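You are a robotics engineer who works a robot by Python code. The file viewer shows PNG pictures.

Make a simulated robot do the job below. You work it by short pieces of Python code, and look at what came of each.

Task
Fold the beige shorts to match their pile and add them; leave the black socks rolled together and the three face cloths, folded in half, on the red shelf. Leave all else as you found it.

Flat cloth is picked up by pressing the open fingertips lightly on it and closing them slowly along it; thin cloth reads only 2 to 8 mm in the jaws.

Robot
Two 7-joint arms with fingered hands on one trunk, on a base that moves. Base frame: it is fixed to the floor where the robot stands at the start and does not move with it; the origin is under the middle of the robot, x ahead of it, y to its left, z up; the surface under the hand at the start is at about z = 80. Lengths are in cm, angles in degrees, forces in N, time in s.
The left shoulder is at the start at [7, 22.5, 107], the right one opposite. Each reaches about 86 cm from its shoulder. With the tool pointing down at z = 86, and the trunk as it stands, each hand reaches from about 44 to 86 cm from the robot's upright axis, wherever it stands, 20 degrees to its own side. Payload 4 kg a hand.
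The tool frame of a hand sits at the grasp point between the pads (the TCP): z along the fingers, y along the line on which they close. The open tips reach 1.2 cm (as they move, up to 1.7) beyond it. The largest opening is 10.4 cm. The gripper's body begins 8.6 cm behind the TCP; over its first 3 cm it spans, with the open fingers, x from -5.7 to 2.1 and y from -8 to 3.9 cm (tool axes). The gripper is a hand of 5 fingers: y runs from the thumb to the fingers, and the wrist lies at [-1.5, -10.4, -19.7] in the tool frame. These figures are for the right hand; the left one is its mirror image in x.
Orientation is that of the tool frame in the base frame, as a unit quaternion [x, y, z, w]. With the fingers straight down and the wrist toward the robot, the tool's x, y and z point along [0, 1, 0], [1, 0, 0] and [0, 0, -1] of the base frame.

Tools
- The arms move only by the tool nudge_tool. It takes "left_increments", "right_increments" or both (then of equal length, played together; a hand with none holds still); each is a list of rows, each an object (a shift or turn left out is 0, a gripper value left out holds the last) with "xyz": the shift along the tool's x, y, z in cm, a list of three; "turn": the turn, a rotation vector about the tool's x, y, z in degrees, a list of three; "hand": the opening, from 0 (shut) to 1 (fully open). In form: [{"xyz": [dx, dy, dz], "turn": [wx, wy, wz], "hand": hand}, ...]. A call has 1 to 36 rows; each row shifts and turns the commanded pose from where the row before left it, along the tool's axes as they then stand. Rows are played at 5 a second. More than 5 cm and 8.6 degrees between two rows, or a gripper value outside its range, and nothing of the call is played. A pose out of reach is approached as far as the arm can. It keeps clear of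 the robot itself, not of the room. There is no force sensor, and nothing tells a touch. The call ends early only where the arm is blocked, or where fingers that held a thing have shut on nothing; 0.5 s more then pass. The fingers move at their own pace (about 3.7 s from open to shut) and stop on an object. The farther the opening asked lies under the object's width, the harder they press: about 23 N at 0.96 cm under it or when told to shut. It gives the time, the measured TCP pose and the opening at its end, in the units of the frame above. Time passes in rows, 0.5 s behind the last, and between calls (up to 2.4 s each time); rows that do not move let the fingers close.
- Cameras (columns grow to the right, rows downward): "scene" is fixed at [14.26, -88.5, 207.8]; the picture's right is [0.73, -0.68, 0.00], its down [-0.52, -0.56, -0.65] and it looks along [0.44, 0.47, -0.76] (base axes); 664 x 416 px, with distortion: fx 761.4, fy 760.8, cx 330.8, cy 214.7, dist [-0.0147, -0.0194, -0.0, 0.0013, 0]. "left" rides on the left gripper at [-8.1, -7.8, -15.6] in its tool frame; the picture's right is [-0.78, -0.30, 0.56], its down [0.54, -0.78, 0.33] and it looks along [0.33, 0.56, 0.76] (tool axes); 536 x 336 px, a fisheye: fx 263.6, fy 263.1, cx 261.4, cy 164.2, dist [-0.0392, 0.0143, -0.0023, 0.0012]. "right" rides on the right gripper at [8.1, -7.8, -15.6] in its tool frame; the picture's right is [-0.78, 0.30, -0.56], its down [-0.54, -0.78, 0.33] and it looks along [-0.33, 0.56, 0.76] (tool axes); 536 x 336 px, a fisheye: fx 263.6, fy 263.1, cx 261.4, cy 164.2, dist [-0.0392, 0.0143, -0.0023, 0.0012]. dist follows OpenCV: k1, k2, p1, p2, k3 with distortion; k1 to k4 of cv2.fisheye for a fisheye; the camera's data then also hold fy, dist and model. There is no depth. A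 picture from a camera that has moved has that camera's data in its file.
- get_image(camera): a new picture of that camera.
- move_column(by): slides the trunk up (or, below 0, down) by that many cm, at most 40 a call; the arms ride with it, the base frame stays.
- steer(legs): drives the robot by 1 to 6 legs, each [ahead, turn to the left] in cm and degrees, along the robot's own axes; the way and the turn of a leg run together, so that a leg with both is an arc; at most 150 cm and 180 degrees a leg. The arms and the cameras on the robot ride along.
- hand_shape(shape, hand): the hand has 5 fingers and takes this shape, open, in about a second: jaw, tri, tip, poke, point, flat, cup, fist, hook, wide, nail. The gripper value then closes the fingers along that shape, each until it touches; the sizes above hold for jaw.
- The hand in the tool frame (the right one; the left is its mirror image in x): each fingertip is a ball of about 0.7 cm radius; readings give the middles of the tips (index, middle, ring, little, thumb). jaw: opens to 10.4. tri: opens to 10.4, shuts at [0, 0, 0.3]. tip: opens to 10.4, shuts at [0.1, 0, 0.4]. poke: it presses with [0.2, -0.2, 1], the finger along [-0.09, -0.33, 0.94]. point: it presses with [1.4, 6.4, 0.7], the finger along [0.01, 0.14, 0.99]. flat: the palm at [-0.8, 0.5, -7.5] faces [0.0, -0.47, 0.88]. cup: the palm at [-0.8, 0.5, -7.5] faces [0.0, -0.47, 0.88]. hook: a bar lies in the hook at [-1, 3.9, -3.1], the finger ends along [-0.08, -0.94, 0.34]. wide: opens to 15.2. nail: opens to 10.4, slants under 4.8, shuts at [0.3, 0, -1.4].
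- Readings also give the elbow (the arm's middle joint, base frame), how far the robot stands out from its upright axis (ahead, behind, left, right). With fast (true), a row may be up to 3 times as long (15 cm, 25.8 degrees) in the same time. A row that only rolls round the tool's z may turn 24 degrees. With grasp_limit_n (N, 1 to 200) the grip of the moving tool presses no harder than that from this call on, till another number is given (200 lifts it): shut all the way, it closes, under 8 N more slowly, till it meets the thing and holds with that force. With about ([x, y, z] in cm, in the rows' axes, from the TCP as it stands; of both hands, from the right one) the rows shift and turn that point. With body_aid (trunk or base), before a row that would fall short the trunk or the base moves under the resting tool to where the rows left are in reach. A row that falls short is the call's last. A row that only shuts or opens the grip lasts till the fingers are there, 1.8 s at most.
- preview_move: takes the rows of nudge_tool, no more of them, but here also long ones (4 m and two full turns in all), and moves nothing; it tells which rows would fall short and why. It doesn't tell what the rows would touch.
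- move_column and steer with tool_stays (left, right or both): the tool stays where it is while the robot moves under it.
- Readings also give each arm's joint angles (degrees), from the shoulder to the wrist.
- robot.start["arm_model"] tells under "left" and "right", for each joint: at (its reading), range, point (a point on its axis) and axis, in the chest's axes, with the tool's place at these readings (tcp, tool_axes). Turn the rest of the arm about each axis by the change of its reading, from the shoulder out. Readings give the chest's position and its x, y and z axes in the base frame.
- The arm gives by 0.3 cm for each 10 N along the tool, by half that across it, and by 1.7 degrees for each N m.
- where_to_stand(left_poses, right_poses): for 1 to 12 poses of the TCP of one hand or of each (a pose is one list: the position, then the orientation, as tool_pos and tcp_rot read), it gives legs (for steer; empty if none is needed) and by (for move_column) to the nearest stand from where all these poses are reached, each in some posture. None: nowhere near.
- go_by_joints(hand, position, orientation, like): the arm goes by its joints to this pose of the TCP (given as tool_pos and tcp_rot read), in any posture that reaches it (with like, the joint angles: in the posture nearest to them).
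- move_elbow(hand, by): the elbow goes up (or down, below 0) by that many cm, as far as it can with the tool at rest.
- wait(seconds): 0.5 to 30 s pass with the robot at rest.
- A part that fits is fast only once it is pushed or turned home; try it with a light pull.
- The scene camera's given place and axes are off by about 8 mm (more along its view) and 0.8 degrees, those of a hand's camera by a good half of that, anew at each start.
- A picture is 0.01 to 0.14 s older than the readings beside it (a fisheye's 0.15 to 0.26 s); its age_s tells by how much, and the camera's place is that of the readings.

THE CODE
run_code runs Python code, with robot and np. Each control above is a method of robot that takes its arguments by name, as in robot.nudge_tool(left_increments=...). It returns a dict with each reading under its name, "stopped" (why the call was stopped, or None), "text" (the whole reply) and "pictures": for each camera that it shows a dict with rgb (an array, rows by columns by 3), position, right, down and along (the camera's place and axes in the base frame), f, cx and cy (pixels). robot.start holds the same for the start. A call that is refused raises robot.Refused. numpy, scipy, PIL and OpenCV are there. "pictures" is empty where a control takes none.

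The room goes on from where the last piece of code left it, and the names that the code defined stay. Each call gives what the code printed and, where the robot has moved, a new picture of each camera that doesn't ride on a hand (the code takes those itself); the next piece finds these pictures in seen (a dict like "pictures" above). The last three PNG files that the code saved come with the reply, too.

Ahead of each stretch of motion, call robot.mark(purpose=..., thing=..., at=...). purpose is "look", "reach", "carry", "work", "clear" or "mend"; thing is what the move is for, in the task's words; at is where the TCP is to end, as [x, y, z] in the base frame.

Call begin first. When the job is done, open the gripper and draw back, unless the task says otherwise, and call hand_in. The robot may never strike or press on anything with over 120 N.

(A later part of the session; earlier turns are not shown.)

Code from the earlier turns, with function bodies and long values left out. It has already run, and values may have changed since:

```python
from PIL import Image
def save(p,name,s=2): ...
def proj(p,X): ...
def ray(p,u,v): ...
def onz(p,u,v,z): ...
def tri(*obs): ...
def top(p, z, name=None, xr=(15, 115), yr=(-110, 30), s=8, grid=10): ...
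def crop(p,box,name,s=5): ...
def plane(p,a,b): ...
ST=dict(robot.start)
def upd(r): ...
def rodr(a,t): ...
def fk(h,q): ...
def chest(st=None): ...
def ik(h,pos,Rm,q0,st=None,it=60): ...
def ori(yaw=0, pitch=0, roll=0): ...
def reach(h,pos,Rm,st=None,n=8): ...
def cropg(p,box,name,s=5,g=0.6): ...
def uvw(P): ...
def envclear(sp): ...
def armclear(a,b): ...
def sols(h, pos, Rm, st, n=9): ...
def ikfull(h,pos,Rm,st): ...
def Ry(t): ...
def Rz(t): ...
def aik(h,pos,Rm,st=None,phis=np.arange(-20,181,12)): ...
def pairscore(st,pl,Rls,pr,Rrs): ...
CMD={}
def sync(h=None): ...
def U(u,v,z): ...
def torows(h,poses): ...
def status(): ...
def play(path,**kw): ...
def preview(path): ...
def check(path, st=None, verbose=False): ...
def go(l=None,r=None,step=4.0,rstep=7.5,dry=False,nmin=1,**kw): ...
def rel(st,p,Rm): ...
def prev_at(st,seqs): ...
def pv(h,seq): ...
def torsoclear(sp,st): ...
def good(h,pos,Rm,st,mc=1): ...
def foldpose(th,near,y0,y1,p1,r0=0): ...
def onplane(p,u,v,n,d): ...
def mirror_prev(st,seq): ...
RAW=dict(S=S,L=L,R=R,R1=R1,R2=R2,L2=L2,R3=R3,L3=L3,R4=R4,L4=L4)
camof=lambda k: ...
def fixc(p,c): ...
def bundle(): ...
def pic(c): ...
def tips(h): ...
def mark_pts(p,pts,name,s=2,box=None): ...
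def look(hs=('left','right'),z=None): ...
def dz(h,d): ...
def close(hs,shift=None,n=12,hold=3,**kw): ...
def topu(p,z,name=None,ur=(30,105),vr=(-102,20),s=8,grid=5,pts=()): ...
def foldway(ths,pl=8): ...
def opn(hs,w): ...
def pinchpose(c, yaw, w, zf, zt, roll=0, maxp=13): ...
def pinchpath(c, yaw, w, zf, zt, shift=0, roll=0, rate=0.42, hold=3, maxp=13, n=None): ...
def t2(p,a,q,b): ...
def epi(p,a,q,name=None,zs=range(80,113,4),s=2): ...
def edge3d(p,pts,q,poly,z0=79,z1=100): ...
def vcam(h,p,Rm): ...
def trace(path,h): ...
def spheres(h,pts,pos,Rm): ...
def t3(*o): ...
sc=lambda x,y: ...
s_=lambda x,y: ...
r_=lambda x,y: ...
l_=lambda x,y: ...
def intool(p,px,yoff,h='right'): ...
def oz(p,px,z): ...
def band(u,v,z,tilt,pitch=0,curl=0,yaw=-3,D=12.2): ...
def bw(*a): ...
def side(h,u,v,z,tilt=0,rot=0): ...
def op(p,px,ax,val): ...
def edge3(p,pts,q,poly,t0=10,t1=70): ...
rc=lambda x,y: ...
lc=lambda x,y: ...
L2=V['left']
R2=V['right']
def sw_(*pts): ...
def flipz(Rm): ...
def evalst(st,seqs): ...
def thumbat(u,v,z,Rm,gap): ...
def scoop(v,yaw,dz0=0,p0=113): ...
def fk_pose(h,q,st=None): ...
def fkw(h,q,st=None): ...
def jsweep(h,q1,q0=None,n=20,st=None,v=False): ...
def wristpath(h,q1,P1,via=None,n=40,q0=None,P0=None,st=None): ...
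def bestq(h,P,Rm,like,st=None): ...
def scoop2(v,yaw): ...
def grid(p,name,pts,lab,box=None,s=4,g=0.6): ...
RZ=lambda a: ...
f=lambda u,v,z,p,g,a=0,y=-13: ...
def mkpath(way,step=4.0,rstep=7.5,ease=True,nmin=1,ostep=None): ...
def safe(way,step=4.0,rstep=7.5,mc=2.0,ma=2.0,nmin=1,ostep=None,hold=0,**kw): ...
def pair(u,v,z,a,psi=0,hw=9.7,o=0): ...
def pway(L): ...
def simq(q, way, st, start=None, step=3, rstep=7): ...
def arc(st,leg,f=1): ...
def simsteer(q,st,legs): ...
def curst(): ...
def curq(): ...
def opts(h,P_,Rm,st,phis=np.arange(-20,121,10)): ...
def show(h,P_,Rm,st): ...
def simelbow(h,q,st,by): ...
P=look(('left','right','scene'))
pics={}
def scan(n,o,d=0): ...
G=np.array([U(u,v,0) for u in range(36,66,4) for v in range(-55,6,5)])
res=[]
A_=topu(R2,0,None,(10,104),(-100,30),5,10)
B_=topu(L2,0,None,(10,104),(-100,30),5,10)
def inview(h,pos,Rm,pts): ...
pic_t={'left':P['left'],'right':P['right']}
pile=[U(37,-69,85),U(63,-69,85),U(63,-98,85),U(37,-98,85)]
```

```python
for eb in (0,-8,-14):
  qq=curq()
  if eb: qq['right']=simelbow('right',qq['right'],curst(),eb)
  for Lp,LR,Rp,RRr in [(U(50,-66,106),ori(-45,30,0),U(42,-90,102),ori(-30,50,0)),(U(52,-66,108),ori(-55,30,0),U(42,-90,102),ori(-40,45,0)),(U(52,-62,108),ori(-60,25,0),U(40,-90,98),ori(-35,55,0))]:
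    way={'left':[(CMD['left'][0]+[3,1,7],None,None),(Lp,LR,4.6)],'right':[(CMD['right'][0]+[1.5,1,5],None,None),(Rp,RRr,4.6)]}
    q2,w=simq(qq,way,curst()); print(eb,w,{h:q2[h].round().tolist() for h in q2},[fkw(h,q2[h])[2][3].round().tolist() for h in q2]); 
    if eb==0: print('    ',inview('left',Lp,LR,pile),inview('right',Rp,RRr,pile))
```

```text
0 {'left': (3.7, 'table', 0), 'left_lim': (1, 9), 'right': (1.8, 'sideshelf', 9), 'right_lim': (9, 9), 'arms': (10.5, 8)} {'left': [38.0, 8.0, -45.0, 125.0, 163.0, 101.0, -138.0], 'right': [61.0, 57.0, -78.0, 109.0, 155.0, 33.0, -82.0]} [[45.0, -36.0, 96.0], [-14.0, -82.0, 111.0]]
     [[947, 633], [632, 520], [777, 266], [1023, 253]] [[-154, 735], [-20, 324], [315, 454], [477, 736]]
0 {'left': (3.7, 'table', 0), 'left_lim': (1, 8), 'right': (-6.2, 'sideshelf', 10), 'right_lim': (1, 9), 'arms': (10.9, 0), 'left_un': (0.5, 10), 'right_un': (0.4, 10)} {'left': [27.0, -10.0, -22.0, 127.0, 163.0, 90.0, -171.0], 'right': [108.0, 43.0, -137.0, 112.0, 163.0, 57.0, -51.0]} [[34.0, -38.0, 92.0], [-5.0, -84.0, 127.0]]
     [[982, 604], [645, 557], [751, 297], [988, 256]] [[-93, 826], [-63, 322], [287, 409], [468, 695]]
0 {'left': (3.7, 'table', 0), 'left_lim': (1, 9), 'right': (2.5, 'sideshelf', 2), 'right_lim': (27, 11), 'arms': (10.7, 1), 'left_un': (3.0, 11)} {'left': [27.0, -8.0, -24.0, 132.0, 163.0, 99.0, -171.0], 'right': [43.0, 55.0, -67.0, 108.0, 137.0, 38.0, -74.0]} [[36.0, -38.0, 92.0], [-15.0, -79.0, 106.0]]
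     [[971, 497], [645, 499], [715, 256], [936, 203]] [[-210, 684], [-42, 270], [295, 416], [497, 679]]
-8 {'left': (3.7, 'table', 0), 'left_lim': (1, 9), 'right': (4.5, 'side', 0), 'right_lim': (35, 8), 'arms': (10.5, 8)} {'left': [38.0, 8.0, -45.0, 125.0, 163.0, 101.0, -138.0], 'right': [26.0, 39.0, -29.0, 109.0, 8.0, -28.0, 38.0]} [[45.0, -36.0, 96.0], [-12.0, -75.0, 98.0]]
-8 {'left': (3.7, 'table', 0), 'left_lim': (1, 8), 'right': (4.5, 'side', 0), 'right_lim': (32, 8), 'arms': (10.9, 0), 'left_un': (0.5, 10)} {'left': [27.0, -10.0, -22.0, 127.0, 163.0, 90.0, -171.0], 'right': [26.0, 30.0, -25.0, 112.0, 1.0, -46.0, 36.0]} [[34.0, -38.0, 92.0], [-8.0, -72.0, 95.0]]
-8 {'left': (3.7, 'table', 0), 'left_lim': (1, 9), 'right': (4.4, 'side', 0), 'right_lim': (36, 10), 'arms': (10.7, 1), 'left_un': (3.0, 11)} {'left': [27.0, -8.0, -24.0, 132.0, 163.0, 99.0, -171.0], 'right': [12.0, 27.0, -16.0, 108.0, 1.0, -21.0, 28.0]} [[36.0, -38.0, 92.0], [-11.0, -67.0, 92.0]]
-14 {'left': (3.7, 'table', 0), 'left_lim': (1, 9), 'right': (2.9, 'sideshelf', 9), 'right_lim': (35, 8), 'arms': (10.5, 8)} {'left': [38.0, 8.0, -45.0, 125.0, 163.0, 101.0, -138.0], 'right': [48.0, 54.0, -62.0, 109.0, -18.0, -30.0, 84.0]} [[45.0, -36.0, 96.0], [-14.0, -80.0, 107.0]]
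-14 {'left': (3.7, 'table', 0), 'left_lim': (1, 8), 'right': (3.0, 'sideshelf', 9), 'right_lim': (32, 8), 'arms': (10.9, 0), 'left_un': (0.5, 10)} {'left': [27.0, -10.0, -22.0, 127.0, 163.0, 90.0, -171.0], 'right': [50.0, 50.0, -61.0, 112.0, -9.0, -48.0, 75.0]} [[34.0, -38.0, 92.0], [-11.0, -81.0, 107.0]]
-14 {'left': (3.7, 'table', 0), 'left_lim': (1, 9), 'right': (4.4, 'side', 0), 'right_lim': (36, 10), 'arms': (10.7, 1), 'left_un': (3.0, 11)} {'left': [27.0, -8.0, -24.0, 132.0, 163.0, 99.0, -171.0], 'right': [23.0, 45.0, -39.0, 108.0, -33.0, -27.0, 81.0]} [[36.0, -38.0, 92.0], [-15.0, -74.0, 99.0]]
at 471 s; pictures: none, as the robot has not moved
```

```python
SC=pic('scene')
acc=[pic('scene')['rgb'].astype(float) for i in range(6)]; SC['rgb']=np.mean(acc,0).round().astype(np.uint8)
im=topu(SC,117.2,None,(66,106),(-80,-14),16); Image.fromarray((255*(im/255.)**0.7).astype(np.uint8)).save('a.png')
cropg(SC,(360,95,640,325),'b.png',4,0.55)
```

```text
at 471 s; pictures: a.png, b.png
```

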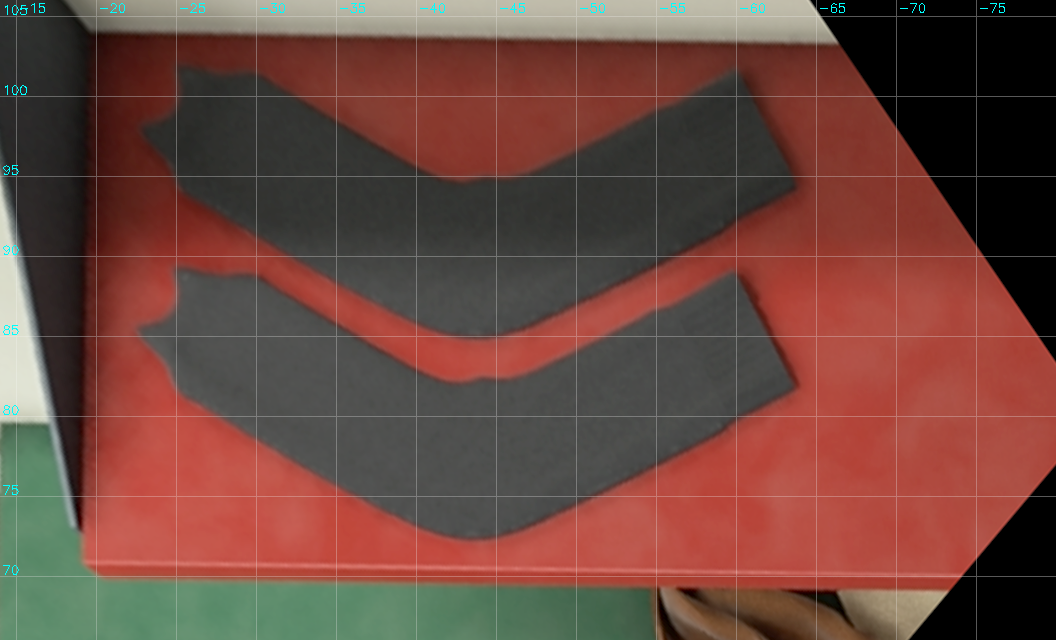

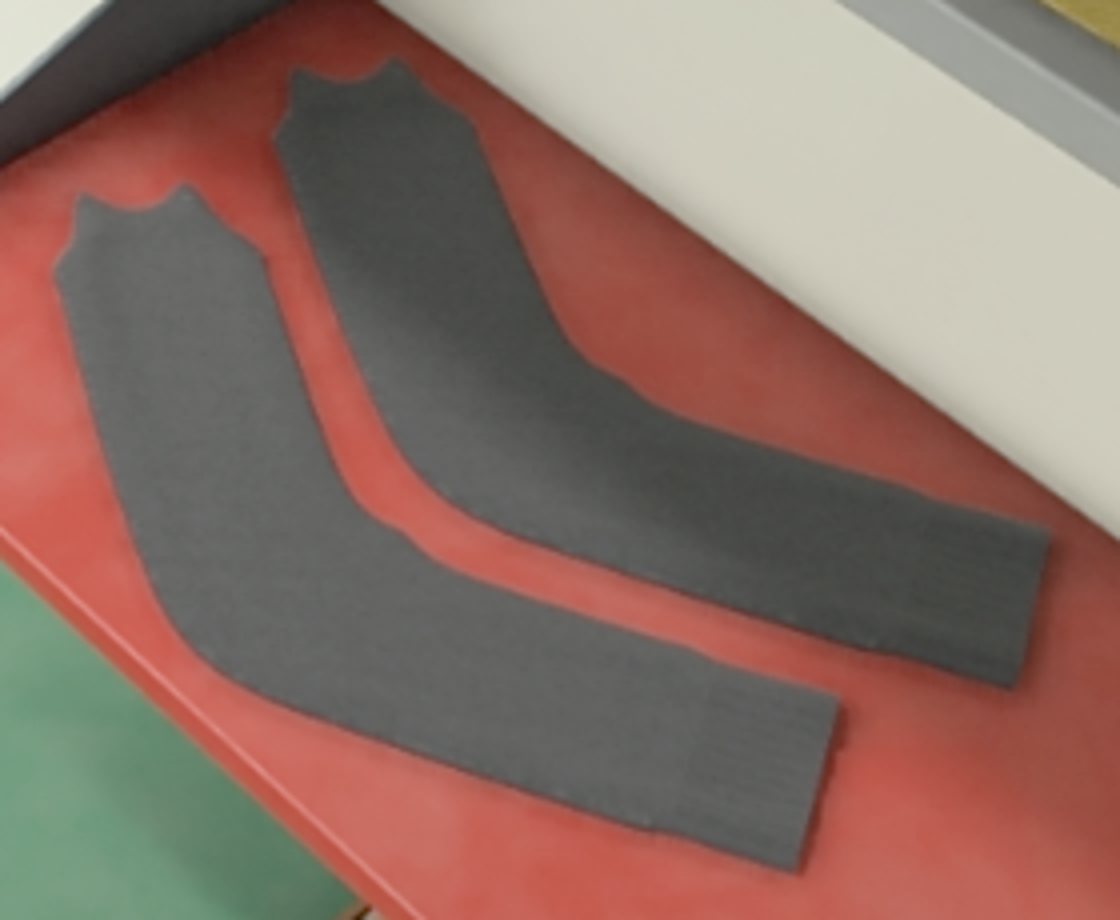

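```python
def stuv(u,v,hd,z): b=U(u,v,0); return (b[0],b[1],hd,z)
def mg(h,P_,Rm,st,mc=-1.5):
    o=[x for x in aik(h,P_,Rm,st) if torsoclear(x[1],st)>1 and min(envclear(x[1][:7]).values())>2]
    return int(max([x[2] for x in o]+[0]))
print(spheres('right',fkw('right',curq()['right'])[2],np.zeros(3),np.eye(3)).round(1))
for s in [(24,-26,-15,140),(24,-26,-15,150),(30,-24,-25,145),(30,-24,0,145),(15,-31,-5,140)]:
    st=stuv(*s); print(s)
    print('  stack',[mg('left',U(96.5,-29,118),ori(y,0),st) for y in (-30,0,25)],[mg('right',U(96.5,-58,118),ori(y,0),st) for y in (-25,0,30)])
    for h,pts in {'right':[(85,-27,58),(78,-41,58),(78,-46,114),(85,-60,114)],'left':[(85,-27,-122),(78,-41,-122),(78,-46,-66),(85,-60,-66)]}.items():
        print('  ',h,[[mg(h,U(u,v,120),ori(y,p),st) for p in (-40,-20,0,25,50)] for u,v,y in pts])
```

```text
[[ -7.5 -57.  117.9   7. ]
 [ -9.9 -62.6 115.2   7. ]
 [-12.3 -68.2 112.6   7. ]
 [-14.6 -73.7 110.    6.2]
 [-17.  -79.3 107.4   6.2]
 [-12.5 -81.6 103.8   5. ]
 [ -8.  -83.9 100.2   5. ]
 [ -3.5 -86.2  96.6   5. ]
 [  1.  -88.4  93.    5. ]
 [  5.5 -90.7  89.3   5. ]
 [ -1.5  -6.5 -14.5   4.5]
 [ -1.5  -2.  -10.    4.3]
 [ -1.5   2.   -6.    3.2]
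 [  0.   -4.   -6.    2. ]
 [  8.6  -8.6 -16.7   2.8]]
(24, -26, -15, 140)
  stack [49, 43, 33] [39, 42, 0]
   right [[0, 11, 28, 41, 46], [28, 42, 53, 47, 50], [32, 36, 26, 11, 0], [33, 22, 0, 0, 0]]
   left [[31, 36, 33, 31, 13], [18, 29, 37, 38, 42], [1, 24, 38, 42, 39], [0, 0, 0, 22, 28]]
(24, -26, -15, 150)
  stack [47, 41, 32] [35, 38, 0]
   right [[0, 10, 27, 39, 41], [28, 42, 54, 54, 61], [37, 37, 32, 0, 0], [36, 29, 0, 0, 0]]
   left [[36, 42, 39, 31, 0], [17, 28, 36, 37, 33], [0, 23, 37, 48, 51], [0, 0, 0, 19, 21]]
(30, -24, -25, 145)
  stack [50, 40, 31] [34, 37, 29]
   right [[0, 9, 24, 36, 40], [24, 38, 50, 46, 52], [33, 37, 30, 15, 0], [37, 28, 0, 0, 0]]
   left [[34, 44, 45, 37, 36], [31, 44, 53, 50, 58], [24, 38, 40, 27, 28], [0, 0, 23, 35, 39]]
(30, -24, 0, 145)
  stack [27, 20, 11] [50, 58, 61]
   right [[33, 48, 44, 36, 40], [31, 33, 26, 25, 32], [32, 37, 36, 22, 12], [33, 31, 23, 0, 0]]
   left [[16, 24, 29, 28, 0], [0, 5, 14, 20, 18], [0, 0, 15, 27, 33], [0, 0, 0, 0, 3]]
(15, -31, -5, 140)
  stack [0, 0, 0] [0, 0, 0]
   right [[0, 0, 21, 38, 43], [22, 40, 42, 42, 37], [31, 32, 19, 0, 0], [29, 0, 0, 0, 0]]
   left [[0, 0, 0, 0, 0], [0, 0, 0, 0, 0], [0, 0, 23, 38, 43], [0, 0, 0, 0, 0]]
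at 471 s; pictures: none, as the robot has not moved
```

```python
st=curst(); qq=curq(); qq['right']=simelbow('right',qq['right'],st,-9); print(qq['right'].round())
floor=[U(38,-50,0),U(60,-50,0),U(60,0,0),U(38,0,0)]
for Rp,RRr in [(U(30,-88,95),ori(-25,28,0)),(U(30,-88,95),ori(-40,20,0)),(U(28,-90,94),ori(-30,15,0)),(U(32,-88,95),ori(-15,20,0))]:
    way={'left':[(CMD['left'][0]+[1,0.5,3],None,None),(CMD['left'][0]+[5,2,9],None,4.6)],'right':[(CMD['right'][0]+[-0.5,1,3],None,None),(Rp,RRr,4.6)]}
    q2,w=simq(qq,way,st); print(w,{h:q2[h].round().tolist() for h in q2},[fkw(h,q2[h])[2][3].round().tolist() for h in q2]); print('    ',inview('right',Rp,RRr,floor), uvw(Rp+RRr@[8.1,-7.8,-15.6]).round())
for Lp,LR in [(U(48,-62,108),ori(-50,22,0)),(U(50,-62,108),ori(-60,15,0))]:
    print(inview('left',Lp,LR,pile))
    for o in opts('left',Lp,LR,st): 
        if 20<=o[0]<=90: print(o, jsweep('left',np.array(o[1],float),q2['left'])[0])
```

```text
[ 14.  47. -30.  81.  -0.  33.  43.]
{'left': (3.7, 'table', 0), 'left_lim': (16, 0), 'right': (1.5, 'sideshelf', 7), 'right_lim': (26, 7), 'arms': (7.2, 5)} {'left': [25.0, 5.0, -82.0, 104.0, 101.0, 97.0, -82.0], 'right': [39.0, 72.0, -56.0, 118.0, 26.0, -26.0, 49.0]} [[39.0, -32.0, 91.0], [-23.0, -78.0, 112.0]]
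     [[-20, 622], [-2, 511], [-194, 428], [-238, 532]] [ 20. -75. 105.]
{'left': (3.7, 'table', 0), 'left_lim': (16, 0), 'right': (3.5, 'sideshelf', 8), 'right_lim': (22, 8), 'arms': (6.2, 5)} {'left': [25.0, 5.0, -82.0, 104.0, 101.0, 97.0, -82.0], 'right': [30.0, 60.0, -39.0, 122.0, 26.0, -56.0, 48.0]} [[39.0, -32.0, 91.0], [-19.0, -77.0, 106.0]]
     [[3, 618], [-8, 500], [-210, 487], [-217, 609]] [ 25. -74. 107.]
{'left': (3.7, 'table', 0), 'left_lim': (16, 0), 'right': (0.4, 'sideshelf', 8), 'right_lim': (29, 7), 'arms': (8.5, 4)} {'left': [25.0, 5.0, -82.0, 104.0, 101.0, 97.0, -82.0], 'right': [58.0, 72.0, -71.0, 115.0, 45.0, -38.0, 41.0]} [[39.0, -32.0, 91.0], [-21.0, -80.0, 115.0]]
     [[17, 534], [29, 423], [-154, 376], [-182, 481]] [ 21. -78. 107.]
{'left': (3.7, 'table', 0), 'left_lim': (16, 0), 'right': (-4.8, 'sideshelf', 8), 'right_lim': (15, 8), 'arms': (9.0, 4)} {'left': [25.0, 5.0, -82.0, 104.0, 101.0, 97.0, -82.0], 'right': [108.0, 64.0, -132.0, 110.0, 35.0, -11.0, 59.0]} [[39.0, -32.0, 91.0], [-17.0, -82.0, 124.0]]
     [[22, 544], [57, 445], [-110, 343], [-161, 428]] [ 21. -77. 107.]
[[919, 516], [623, 458], [725, 222], [949, 201]]
(20, [32, -6, -30, 133, -17, -110, 18], 5, 8, 7, 93) {'table': 4.5, 'sideshelf': -0.9, 'torso': 6.3}
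(30, [37, 2, -35, 133, -10, -112, 28], 3, 9, 9, 95) {'table': 4.5, 'sideshelf': 0.9, 'torso': 6.9}
(40, [43, 9, -40, 133, -3, -113, 38], 2, 11, 12, 97) {'table': 4.5, 'sideshelf': 2.3, 'torso': 6.9}
(50, [49, 15, -46, 133, 5, -113, 49], 2, 11, 15, 100) {'table': 4.5, 'sideshelf': 3.6, 'torso': 6.9}
(60, [56, 21, -53, 133, 12, -112, 59], 3, 11, 17, 103) {'table': 4.5, 'sideshelf': 4.8, 'torso': 6.9}
(70, [64, 26, -60, 133, 19, -109, 68], 6, 8, 17, 108) {'table': 4.5, 'red': 7.6, 'sideshelf': 5.4, 'torso': 6.9}
(80, [73, 30, -69, 133, 25, -106, 77], 9, 4, 17, 112) {'table': 4.5, 'red': 4.3, 'sideshelf': 6.1, 'brL': 9.8, 'torso': 6.9}
(90, [83, 32, -79, 133, 31, -102, 86], 11, 3, 17, 117) {'table': 4.5, 'red': 3.0, 'sideshelf': 6.5, 'brL': 8.7, 'torso': 6.9}
[[915, 454], [603, 451], [662, 204], [885, 158]]
(20, [39, 0, -23, 128, 4, -113, 16], 2, 10, 9, 95) {'table': 4.5, 'sideshelf': 1.1, 'torso': 6.9}
(30, [42, 8, -28, 128, 12, -112, 26], 3, 11, 12, 97) {'table': 4.5, 'sideshelf': 2.7, 'torso': 6.9}
(40, [47, 15, -33, 128, 19, -109, 36], 6, 14, 15, 99) {'table': 4.5, 'sideshelf': 3.9, 'torso': 6.9}
(50, [52, 22, -40, 128, 25, -106, 45], 9, 13, 17, 102) {'table': 4.5, 'sideshelf': 5.4, 'torso': 6.9}
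(60, [59, 29, -48, 128, 31, -101, 53], 14, 8, 19, 106) {'table': 4.5, 'red': 8.5, 'sideshelf': 6.6, 'torso': 6.9}
(70, [67, 34, -57, 128, 36, -96, 61], 16, 5, 20, 110) {'table': 4.5, 'red': 4.7, 'sideshelf': 7.3, 'brL': 8.4, 'torso': 6.9}
(80, [77, 38, -68, 128, 41, -91, 68], 16, 2, 20, 115) {'table': 4.5, 'red': 2.4, 'sideshelf': 7.7, 'brL': 5.9, 'torso': 6.9}
(90, [88, 41, -79, 128, 44, -84, 75], 16, 2, 20, 119) {'table': 4.5, 'red': 2.1, 'sideshelf': 7.9, 'brL': 5.1, 'torso': 6.9}
at 471 s; pictures: none, as the robot has not moved
```

```python
ims=[topu(RAW[k],0,None,(0,90),(-100,30),5,10) for k in ('L5','R3')]
Image.fromarray((255*(np.hstack(ims)/255.)**0.6).astype(np.uint8)).save('c.png')
print([n for n,p in pics.values()])
for n,p in pics.values(): print(n,uvw(np.array(p['position'])).round().tolist(),np.round(p['along'],1).tolist())
```

```text
["seen['scene']", "RAW['S']", "RAW['L']", "RAW['R']", 'L', "ST['pictures']['scene']", "ST['pictures']['right']", "ST['pictures']['left']", "RAW['R1']", 'R2', 'L2', "RAW['R3']", "RAW['L3']", "RAW['R4']", "RAW['L4']", 'S1', "RAW['R2']", "RAW['L2']", "RAW['L5']", "RAW['R5']", 'L_', 'R_', 'Sn', 'Rr', 'Ln', 'V6', 'Vr', 'Vl', "V7['left']", "V7['right']", 'S7', "P['left']", "P['right']", "P['scene']"]
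seen['scene'] [19.0, -88.0, 208.0] [0.4, 0.5, -0.8]
RAW['S'] [19.0, -88.0, 208.0] [0.4, 0.5, -0.8]
RAW['L'] [50.0, -7.0, 146.0] [0.6, 0.3, -0.8]
RAW['R'] [32.0, -38.0, 152.0] [0.6, -0.3, -0.8]
L [22.0, -69.0, 87.0] [1.0, -0.3, 0.1]
ST['pictures']['scene'] [19.0, -88.0, 208.0] [0.4, 0.5, -0.8]
ST['pictures']['right'] [32.0, -38.0, 152.0] [0.6, -0.3, -0.8]
ST['pictures']['left'] [50.0, -7.0, 146.0] [0.6, 0.3, -0.8]
RAW['R1'] [32.0, -38.0, 166.0] [0.6, -0.3, -0.8]
R2 [25.0, -49.0, 81.0] [0.6, 0.7, -0.3]
L2 [25.0, 2.0, 81.0] [0.5, -0.8, -0.3]
RAW['R3'] [26.0, -63.0, 111.0] [-0.0, -0.7, -0.7]
RAW['L3'] [46.0, -47.0, 112.0] [0.0, -0.6, -0.8]
RAW['R4'] [51.0, -16.0, 111.0] [0.7, -0.0, -0.7]
RAW['L4'] [35.0, 4.0, 112.0] [0.6, 0.0, -0.8]
S1 [19.0, -88.0, 208.0] [0.4, 0.5, -0.8]
RAW['R2'] [37.0, -6.0, 111.0] [0.6, -0.3, -0.7]
RAW['L2'] [32.0, 19.0, 111.0] [0.6, -0.3, -0.8]
RAW['L5'] [31.0, 19.0, 100.0] [0.4, -0.5, -0.8]
RAW['R5'] [73.0, 7.0, 101.0] [0.6, -0.3, -0.8]
L_ [10.0, -3.0, 61.0] [0.6, -0.1, 0.8]
R_ [13.0, -16.0, 61.0] [0.4, -0.5, 0.8]
Sn [19.0, -88.0, 208.0] [0.4, 0.5, -0.8]
Rr [24.0, -82.0, 87.0] [0.9, -0.5, 0.1]
Ln [50.0, -14.0, 97.0] [0.4, -0.6, -0.7]
V6 [54.0, -31.0, 104.0] [0.5, -0.4, -0.8]
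Vr [48.0, -32.0, 125.0] [0.6, 0.4, -0.7]
Vl [46.0, 13.0, 134.0] [-0.0, -0.8, -0.6]
V7['left'] [43.0, -6.0, 107.0] [0.6, -0.3, -0.8]
V7['right'] [49.0, -36.0, 108.0] [0.5, -0.4, -0.8]
S7 [19.0, -88.0, 208.0] [0.4, 0.5, -0.8]
P['left'] [15.0, -66.0, 90.0] [1.0, -0.3, 0.1]
P['right'] [16.0, -82.0, 89.0] [0.9, -0.5, 0.1]
P['scene'] [19.0, -88.0, 208.0] [0.4, 0.5, -0.8]
at 471 s; pictures: c.png
```

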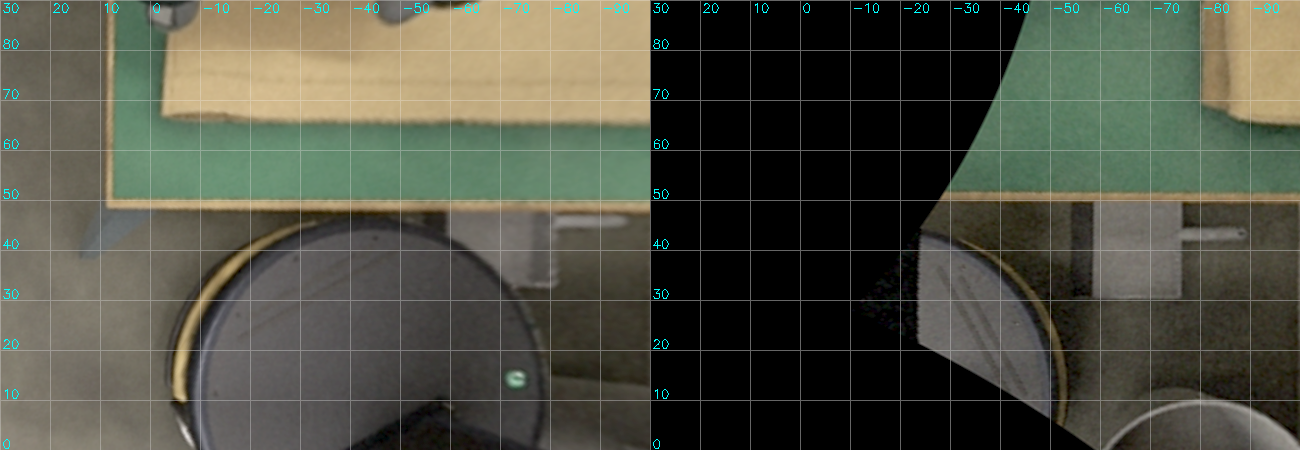

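```python
Lp,LR,Rp,RRr=U(45,-66,103),ori(-45,40,0),U(39,-89,99),ori(-38,40,0)
way={'left':[(CMD['left'][0]+[2,1,5],None,None),(Lp,LR,6)],'right':[(CMD['right'][0]+[0.5,1,4],None,None),(Rp,RRr,6)]}
q2,w=simq(qq,way,st); print(w,{h:q2[h].round().tolist() for h in q2},[fkw(h,q2[h])[2][3].round().tolist() for h in q2]); print(inview('left',Lp,LR,pile),inview('right',Rp,RRr,pile))
if w['right'][0]>2.5 and w['left_lim'][0]>3:
    robot.mark(purpose='clear',thing='beige shorts',at=[float(x) for x in Rp])
    r=upd(robot.move_elbow(hand='right',by=-9)); sync(); status()
    ok=safe(way,3,6,mc=2.5)
    P=look(('left','right','scene'))
```

```text
{'left': (3.7, 'table', 0), 'left_lim': (16, 0), 'right': (4.5, 'side', 0), 'right_lim': (29, 6), 'arms': (6.8, 7)} {'left': [34.0, 10.0, -61.0, 127.0, 146.0, 97.0, -127.0], 'right': [25.0, 41.0, -32.0, 115.0, 4.0, -45.0, 45.0]} [[44.0, -33.0, 94.0], [-13.0, -75.0, 98.0]]
[[881, 639], [592, 530], [762, 303], [995, 268]] [[-79, 671], [-6, 243], [325, 340], [480, 615]]
left [ 29.53 -70.84  88.46] err [0. 0. 0.] 0.0 w 4.41 elbow [33.6, -33.0, 89.8] q [21.0, -3.0, -86.0, 82.0, 98.0, 99.0, -67.0]
right [ 27.75 -93.72  88.51] err [0. 0. 0.] 0.0 w 4.52 elbow [-17.9, -72.6, 98.6] q [15.0, 48.0, -32.0, 81.0, 2.0, 33.0, 41.0]
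base [7.17, -31.41, -48.3] chest [7.12, -31.25, 120.44] t 472.8
(9, {'left': (3.6, 'table', 0), 'right': (4.5, 'side', 0), 'arms': (6.8, 8)}, {'left': [45.0, -33.0, 94.0], 'right': [-12.0, -74.0, 98.0]})
left [ 41.43 -68.23 103.11] err [0.01 0.07 0.11] 0.5 w 5.93 elbow [45.2, -33.1, 94.2] q [35.0, 11.0, -61.0, 127.0, 147.0, 97.0, -125.0]
right [ 34.21 -90.87  99.06] err [0.   0.08 0.06] 0.2 w 5.89 elbow [-12.2, -74.6, 98.0] q [26.0, 40.0, -32.0, 115.0, 5.0, -46.0, 44.0]
base [7.17, -31.41, -48.3] chest [7.09, -31.25, 120.48] t 475.0
at 475 s; pictures: scene, a.png, b.png, c.png
```

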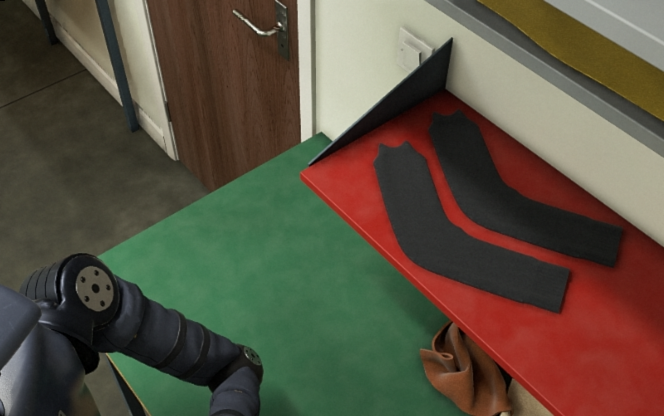

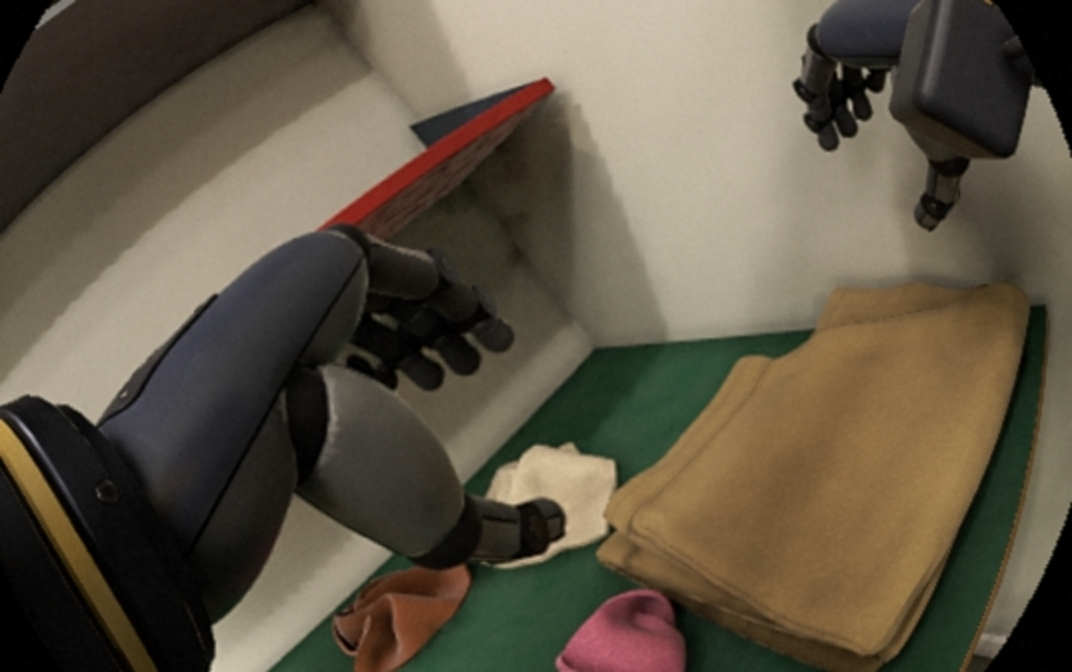

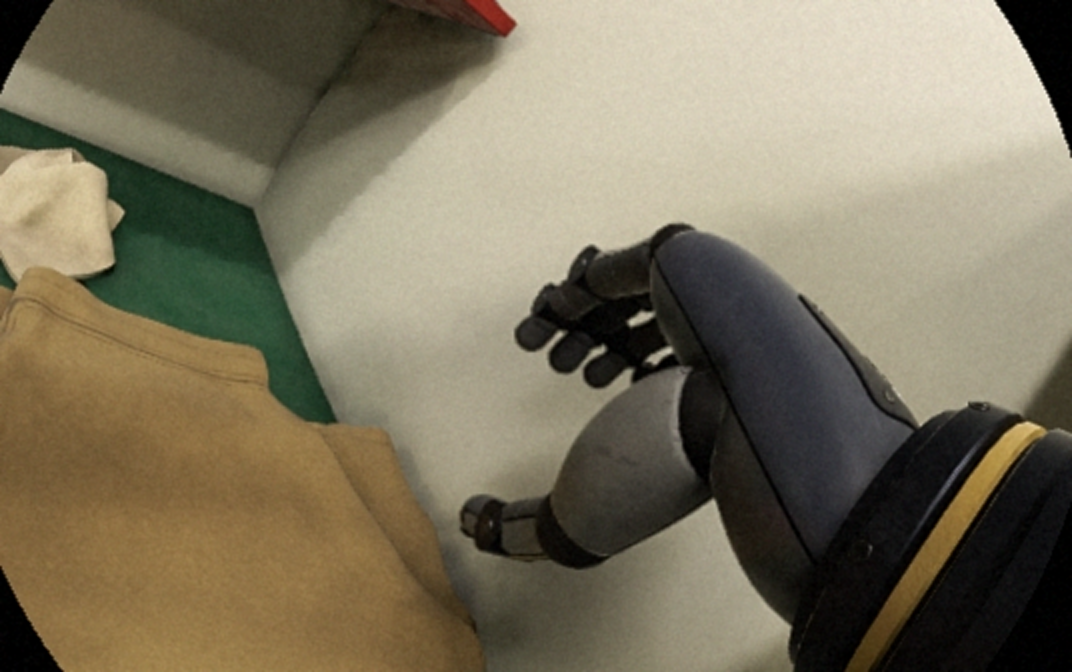

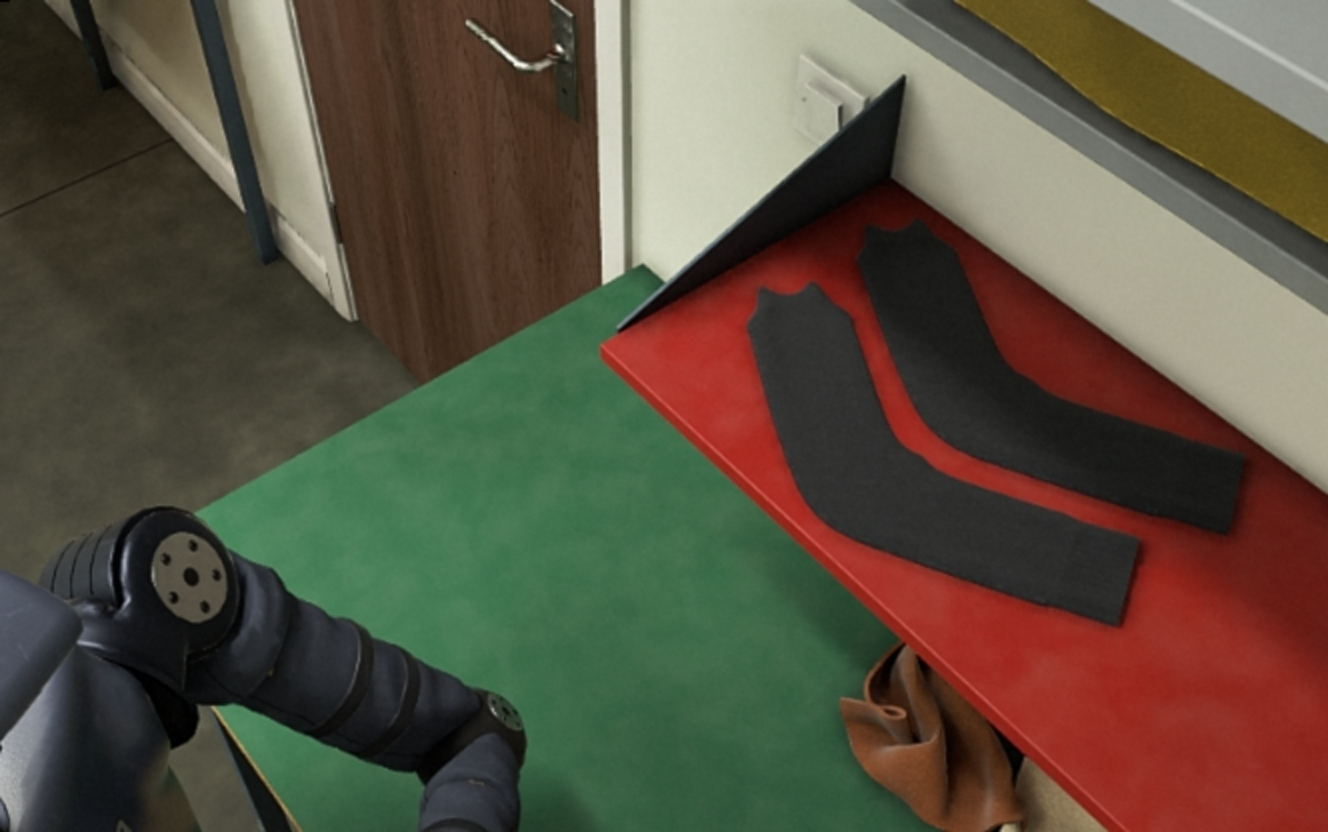

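```python
RAW['pileL']=P['left']; RAW['pileR']=P['right']
L=dict(P['left']); L['rgb']=np.mean([pic('left')['rgb'].astype(float) for i in range(5)],0).astype(np.uint8)
A_=topu(L,84.3,None,(30,70),(-104,-62),14); B_=topu(RAW['L3'],82.7,None,(30,70),(-104,-62),14)
Image.fromarray((255*(np.hstack([A_,B_])/255.)**0.7).astype(np.uint8)).save('a.png')
cropg(L,(285,125,536,336),'b.png',5,0.7)
print(t2(P['left'],(745,357),P['right'],(261,349)),t2(P['left'],(832,292),P['right'],(386,430)),t2(P['left'],(608,500),P['right'],(28,270)))
```

```text
(array([ 61.9, -91.6,  83.8]), 0.13) (array([  59. , -106.4,   79.7]), 0.14) (array([ 61.3, -71.8,  86.2]), 0.33)
at 475 s; pictures: a.png, b.png
```

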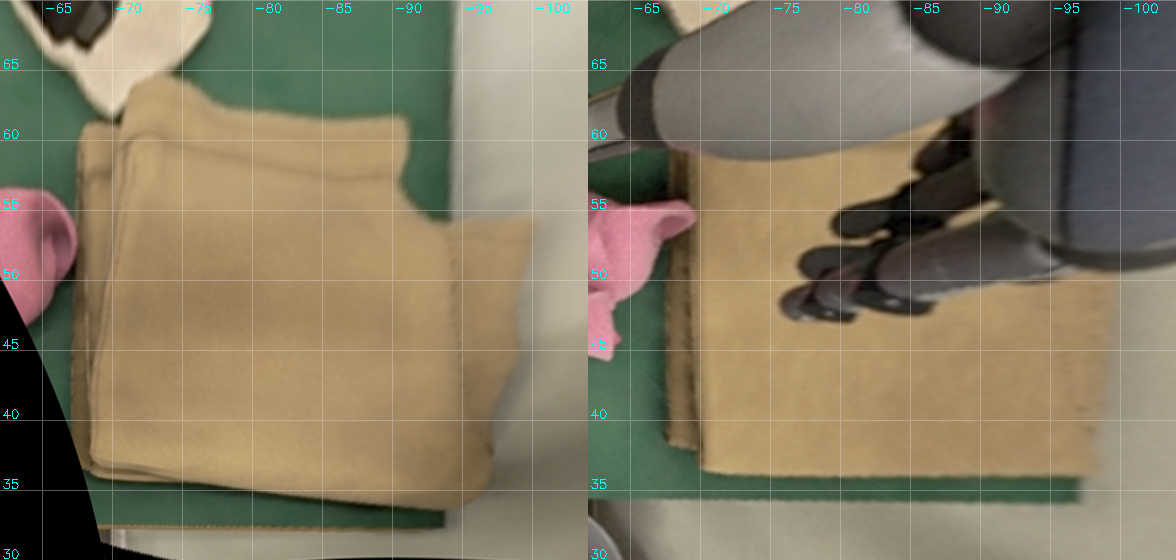

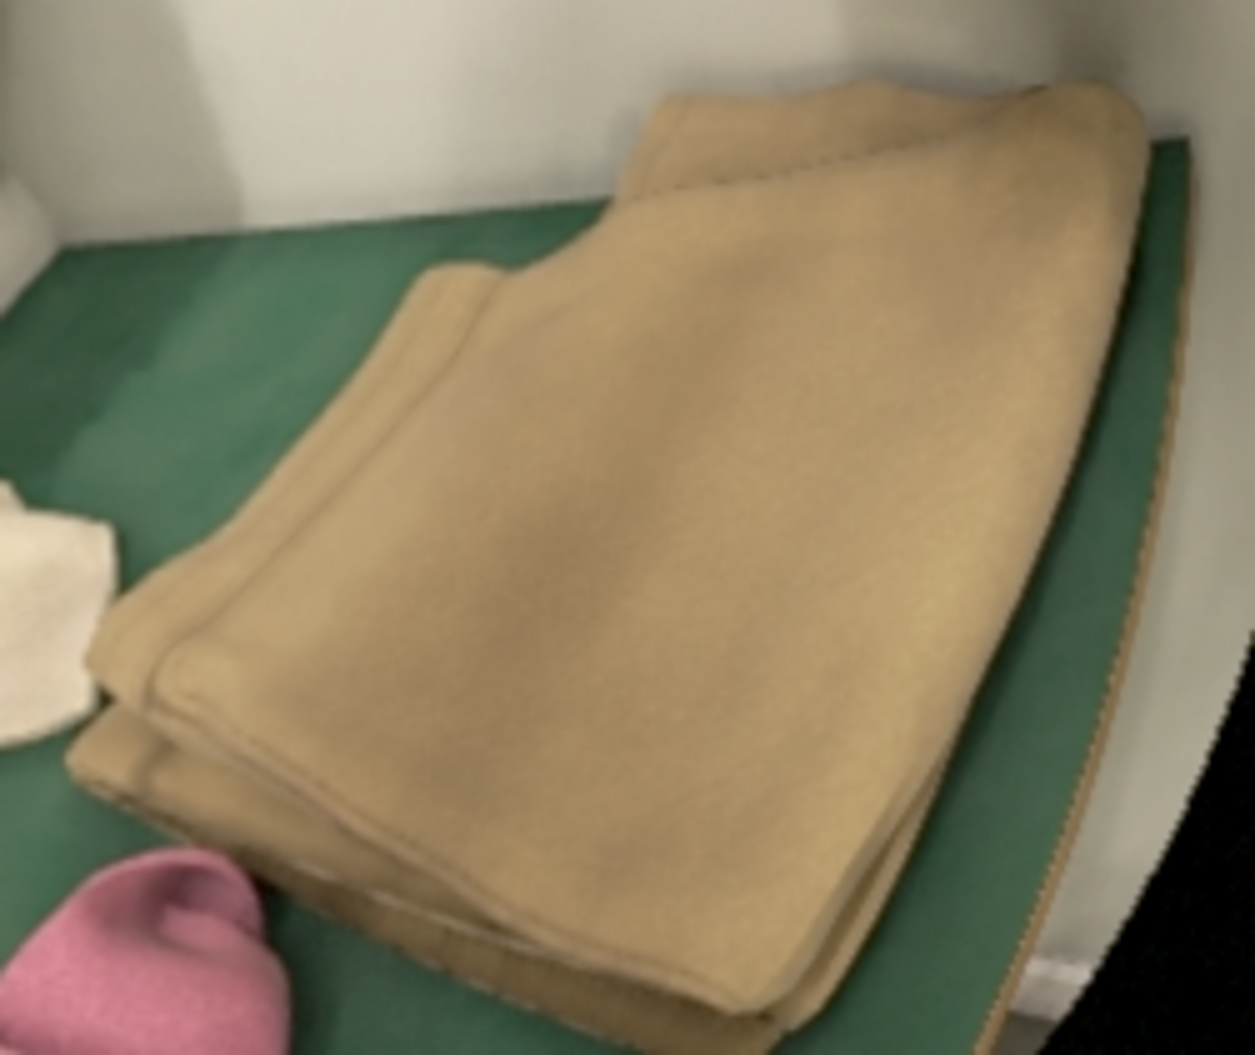

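```python
Rr=dict(P['right']); Rr['rgb']=np.mean([pic('right')['rgb'].astype(float) for i in range(5)],0).astype(np.uint8)
cropg(Rr,(0,110,160,230),'a.png',7,0.8); cropg(L,(290,220,380,320),'b.png',10,0.8)
st=curst(); q=curq()
tgt=U(27,-24,0)
def legs2(st,tgt,hd,t1):
    # two arcs with given first turn
    t2=hd-st[2]-t1; cols=[]
    for (h0,t) in ((st[2],t1),(st[2]+t1,t2)):
        s=arc((0,0,h0,0),(1,t)); cols.append(s[:2])
    d=np.linalg.solve(np.array(cols).T,np.array(tgt[:2])-st[:2]); return [(round(float(d[0]),1),t1),(round(float(d[1]),1),round(float(t2),1))]
for t1 in (70,80,90,100):
    lg=legs2(st,tgt,-14,t1); s1,w=simsteer(q,st,lg[:1]); s1=(*s1[:3],s1[3]+24); s2,w2=simsteer(q,s1,lg[1:]); print(lg,np.round(s1,1),w,np.round(s2,1),w2,[uvw(fkw(h,q[h],s2)[0]).round().tolist() for h in q])
```

```text
[(-17.2, 70), (34.8, -35.7)] [ -8.5 -27.7  21.7 144.5] {'left': (8.0, 'table', np.float64(0.0)), 'right': (5.0, 'sideshelf', np.float64(0.09)), 'base': (np.float64(1.7), 'bin')} [ 25.6 -25.4 -14.  144.5] {'left': (10.1, 'red', np.float64(1.0)), 'right': (2.2, 'sideshelf', np.float64(0.0)), 'base': (np.float64(3.4), 'pan')} [[77.0, -32.0, 127.0], [85.0, -55.0, 123.0]]
[(-11.4, 80), (30.0, -45.7)] [ -3.2 -29.9  31.7 144.5] {'left': (8.0, 'table', np.float64(0.0)), 'right': (4.5, 'sideshelf', np.float64(0.18)), 'base': (np.float64(1.7), 'bin')} [ 25.6 -25.4 -14.  144.5] {'left': (10.1, 'red', np.float64(1.0)), 'right': (6.2, 'red', np.float64(0.45)), 'base': (np.float64(2.7), 'bin')} [[77.0, -32.0, 127.0], [85.0, -55.0, 123.0]]
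[(-5.3, 90), (24.9, -55.7)] [  2.4 -31.1  41.7 144.5] {'left': (8.0, 'table', np.float64(0.0)), 'right': (4.0, 'sideshelf', np.float64(0.27)), 'base': (np.float64(1.4), 'bin')} [ 25.6 -25.4 -14.  144.5] {'left': (10.1, 'red', np.float64(1.0)), 'right': (6.2, 'red', np.float64(0.36)), 'base': (np.float64(1.4), 'bin')} [[77.0, -32.0, 127.0], [85.0, -55.0, 123.0]]
[(1.1, 100), (19.6, -65.7)] [  8.1 -31.4  51.7 144.5] {'left': (8.0, 'table', np.float64(0.0)), 'right': (3.6, 'sideshelf', np.float64(0.27)), 'base': (np.float64(1.6), 'bin')} [ 25.7 -25.4 -14.  144.5] {'left': (10.1, 'red', np.float64(1.0)), 'right': (4.5, 'brL', np.float64(0.45)), 'base': (np.float64(1.9), 'bin')} [[77.0, -32.0, 127.0], [85.0, -55.0, 123.0]]
at 475 s; pictures: a.png, b.png
```

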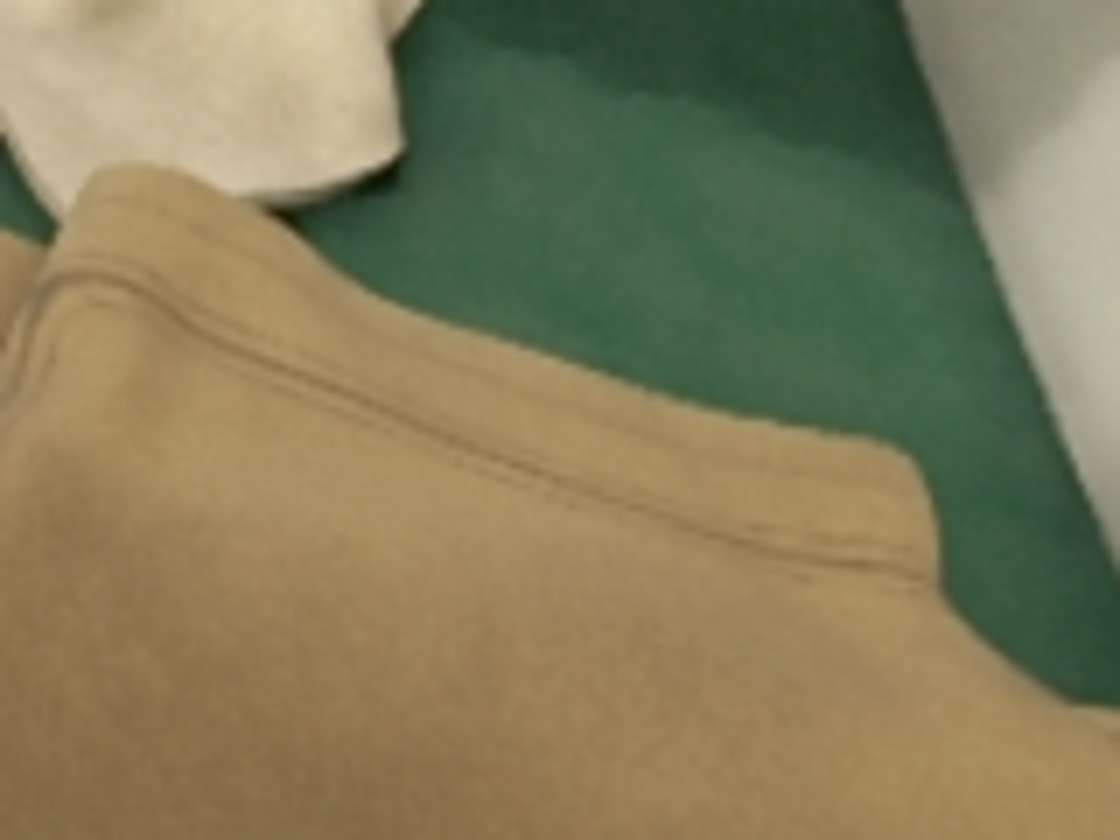

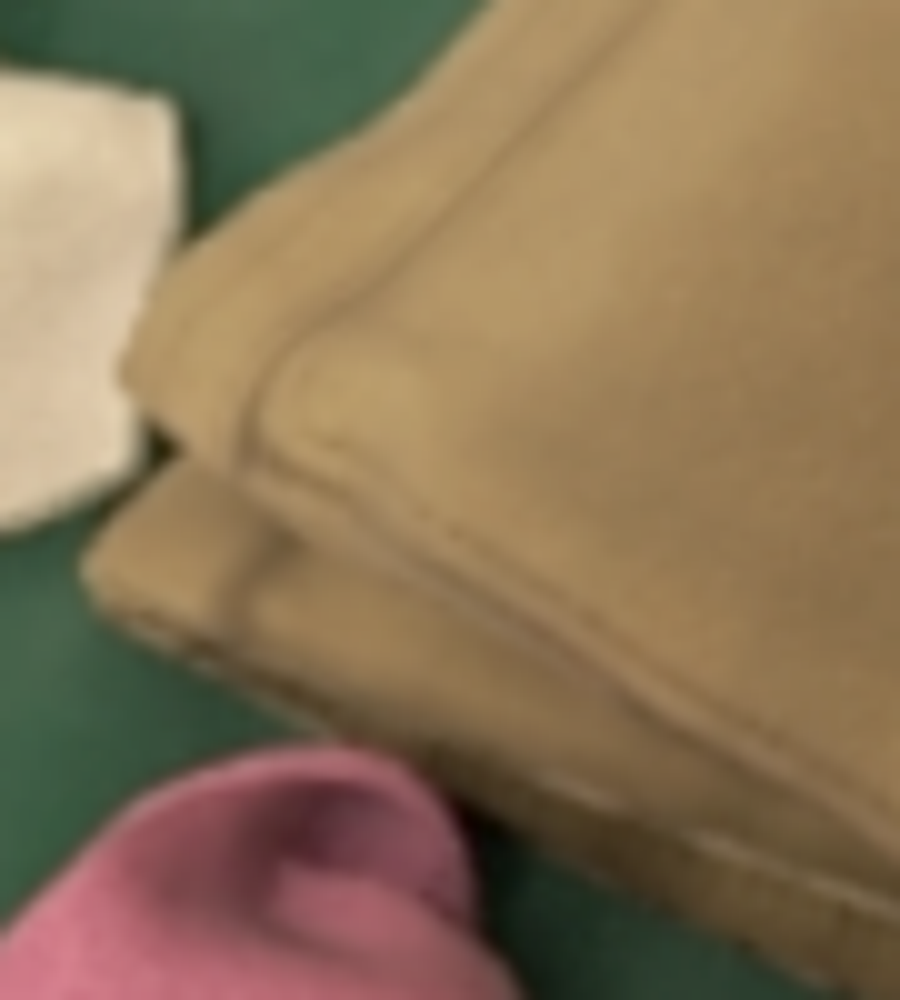

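```python
s1,w=simsteer(q,st,[(0,66)]); print(w)
for dz_ in (8,16,24):
    s=(*s1[:3],s1[3]+dz_); print([min(envclear(spheres(h,fkw(h,q[h],s)[2],*fkw(h,q[h],s)[:2])).items(),key=lambda x:x[1]) for h in q])
robot.mark(purpose='reach',thing='black socks',at=[float(x) for x in U(96.5,-58,119)])
r=upd(robot.steer(legs=[[0,66]])); print(r['stopped']); sync(); status()
```

```text
{'left': (8.0, 'table', np.float64(0.0)), 'right': (3.6, 'sideshelf', np.float64(0.36)), 'base': (np.float64(1.7), 'bin')}
[('red', 15.9), ('red', -1.6)]
[('red', 17.5), ('red', 0.3)]
[('red', 21.7), ('sideshelf', 5.8)]
stopped in leg 1: the robot was blocked (the scanner: something stands in the base's way); the commanded pose is now the measured one
left [ 54.14 -49.67 102.99] err [0. 0. 0.] 0.0 w 5.93 elbow [42.1, -16.3, 94.2] q [35.0, 11.0, -62.0, 127.0, 146.0, 97.0, -125.0]
right [ 57.46 -73.24  99.05] err [0. 0. 0.] 0.0 w 5.89 elbow [8.6, -78.7, 98.0] q [26.0, 41.0, -32.0, 115.0, 5.0, -46.0, 44.0]
base [7.21, -31.06, -22.9] chest [7.14, -31.26, 120.47] t 480.8
at 481 s; pictures: scene
```

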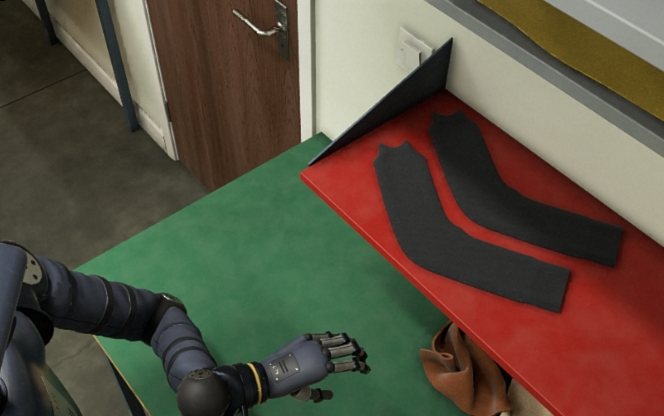

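```python
print(r['text'][:2500]); print(ST['stands out']); print(robot.start['text'][:200]); print(robot.start['stands out'])
```

```text
time_s: 480.8
left_tool_pos: [54.14, -49.67, 102.99]
left_tcp_rot: [0.766, 0.542, 0.198, 0.283]
left_gripper_width: 5.93
left_shape: jaw
left_fingertips: [[-0.65, 3.68, 0.47], [1.05, 3.7, 0.4], [2.85, 3.67, 0.04], [4.21, 3.89, -1.29], [0.05, -3.79, 0.25]]
left_joint angles: [34.8, 11.4, -61.5, 127.0, 146.4, 96.9, -125.3]
left_elbow: [42.1, -16.3, 94.2]
right_tool_pos: [57.46, -73.24, 99.05]
right_tcp_rot: [0.732, 0.589, 0.214, 0.265]
right_gripper_width: 5.89
right_shape: jaw
right_fingertips: [[0.61, 3.69, 0.39], [-1.12, 3.7, 0.43], [-2.74, 3.82, -0.02], [-4.31, 3.87, -1.18], [0.04, -3.84, 0.32]]
right_joint angles: [25.8, 40.6, -31.6, 114.6, 4.7, -45.5, 44.1]
right_elbow: [8.6, -78.7, 98.0]
trunk travel left (down, up): [-70.0, 24.0]
robot x, y, heading: [7.21, -31.06, -22.9]
stands out: [67.0, 27.0, 35.0, 51.0]
chest position: [7.14, -31.26, 120.47]
chest axes: [[0.9215, -0.3885, -0.0001], [0.3885, 0.9215, 0.0001], [0.0001, -0.0001, 1.0]]
stopped in leg 1: the robot was blocked (the scanner: something stands in the base's way); the commanded pose is now the measured one
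[67.0, 27.0, 35.0, 51.0]
time_s: 0.0
left_tool_pos: [57.67, -1.93, 130.69]
left_tcp_rot: [0.707, 0.707, -0.001, 0.001]
left_gripper_width: 10.37
left_shape: jaw
left_fingertips: [[-0.58, 5.78, 0.36], [1.11, 5.95, 0.37], [2.83
[65.0, 27.0, 31.0, 54.0]
at 481 s; pictures: none, as the robot has not moved
```

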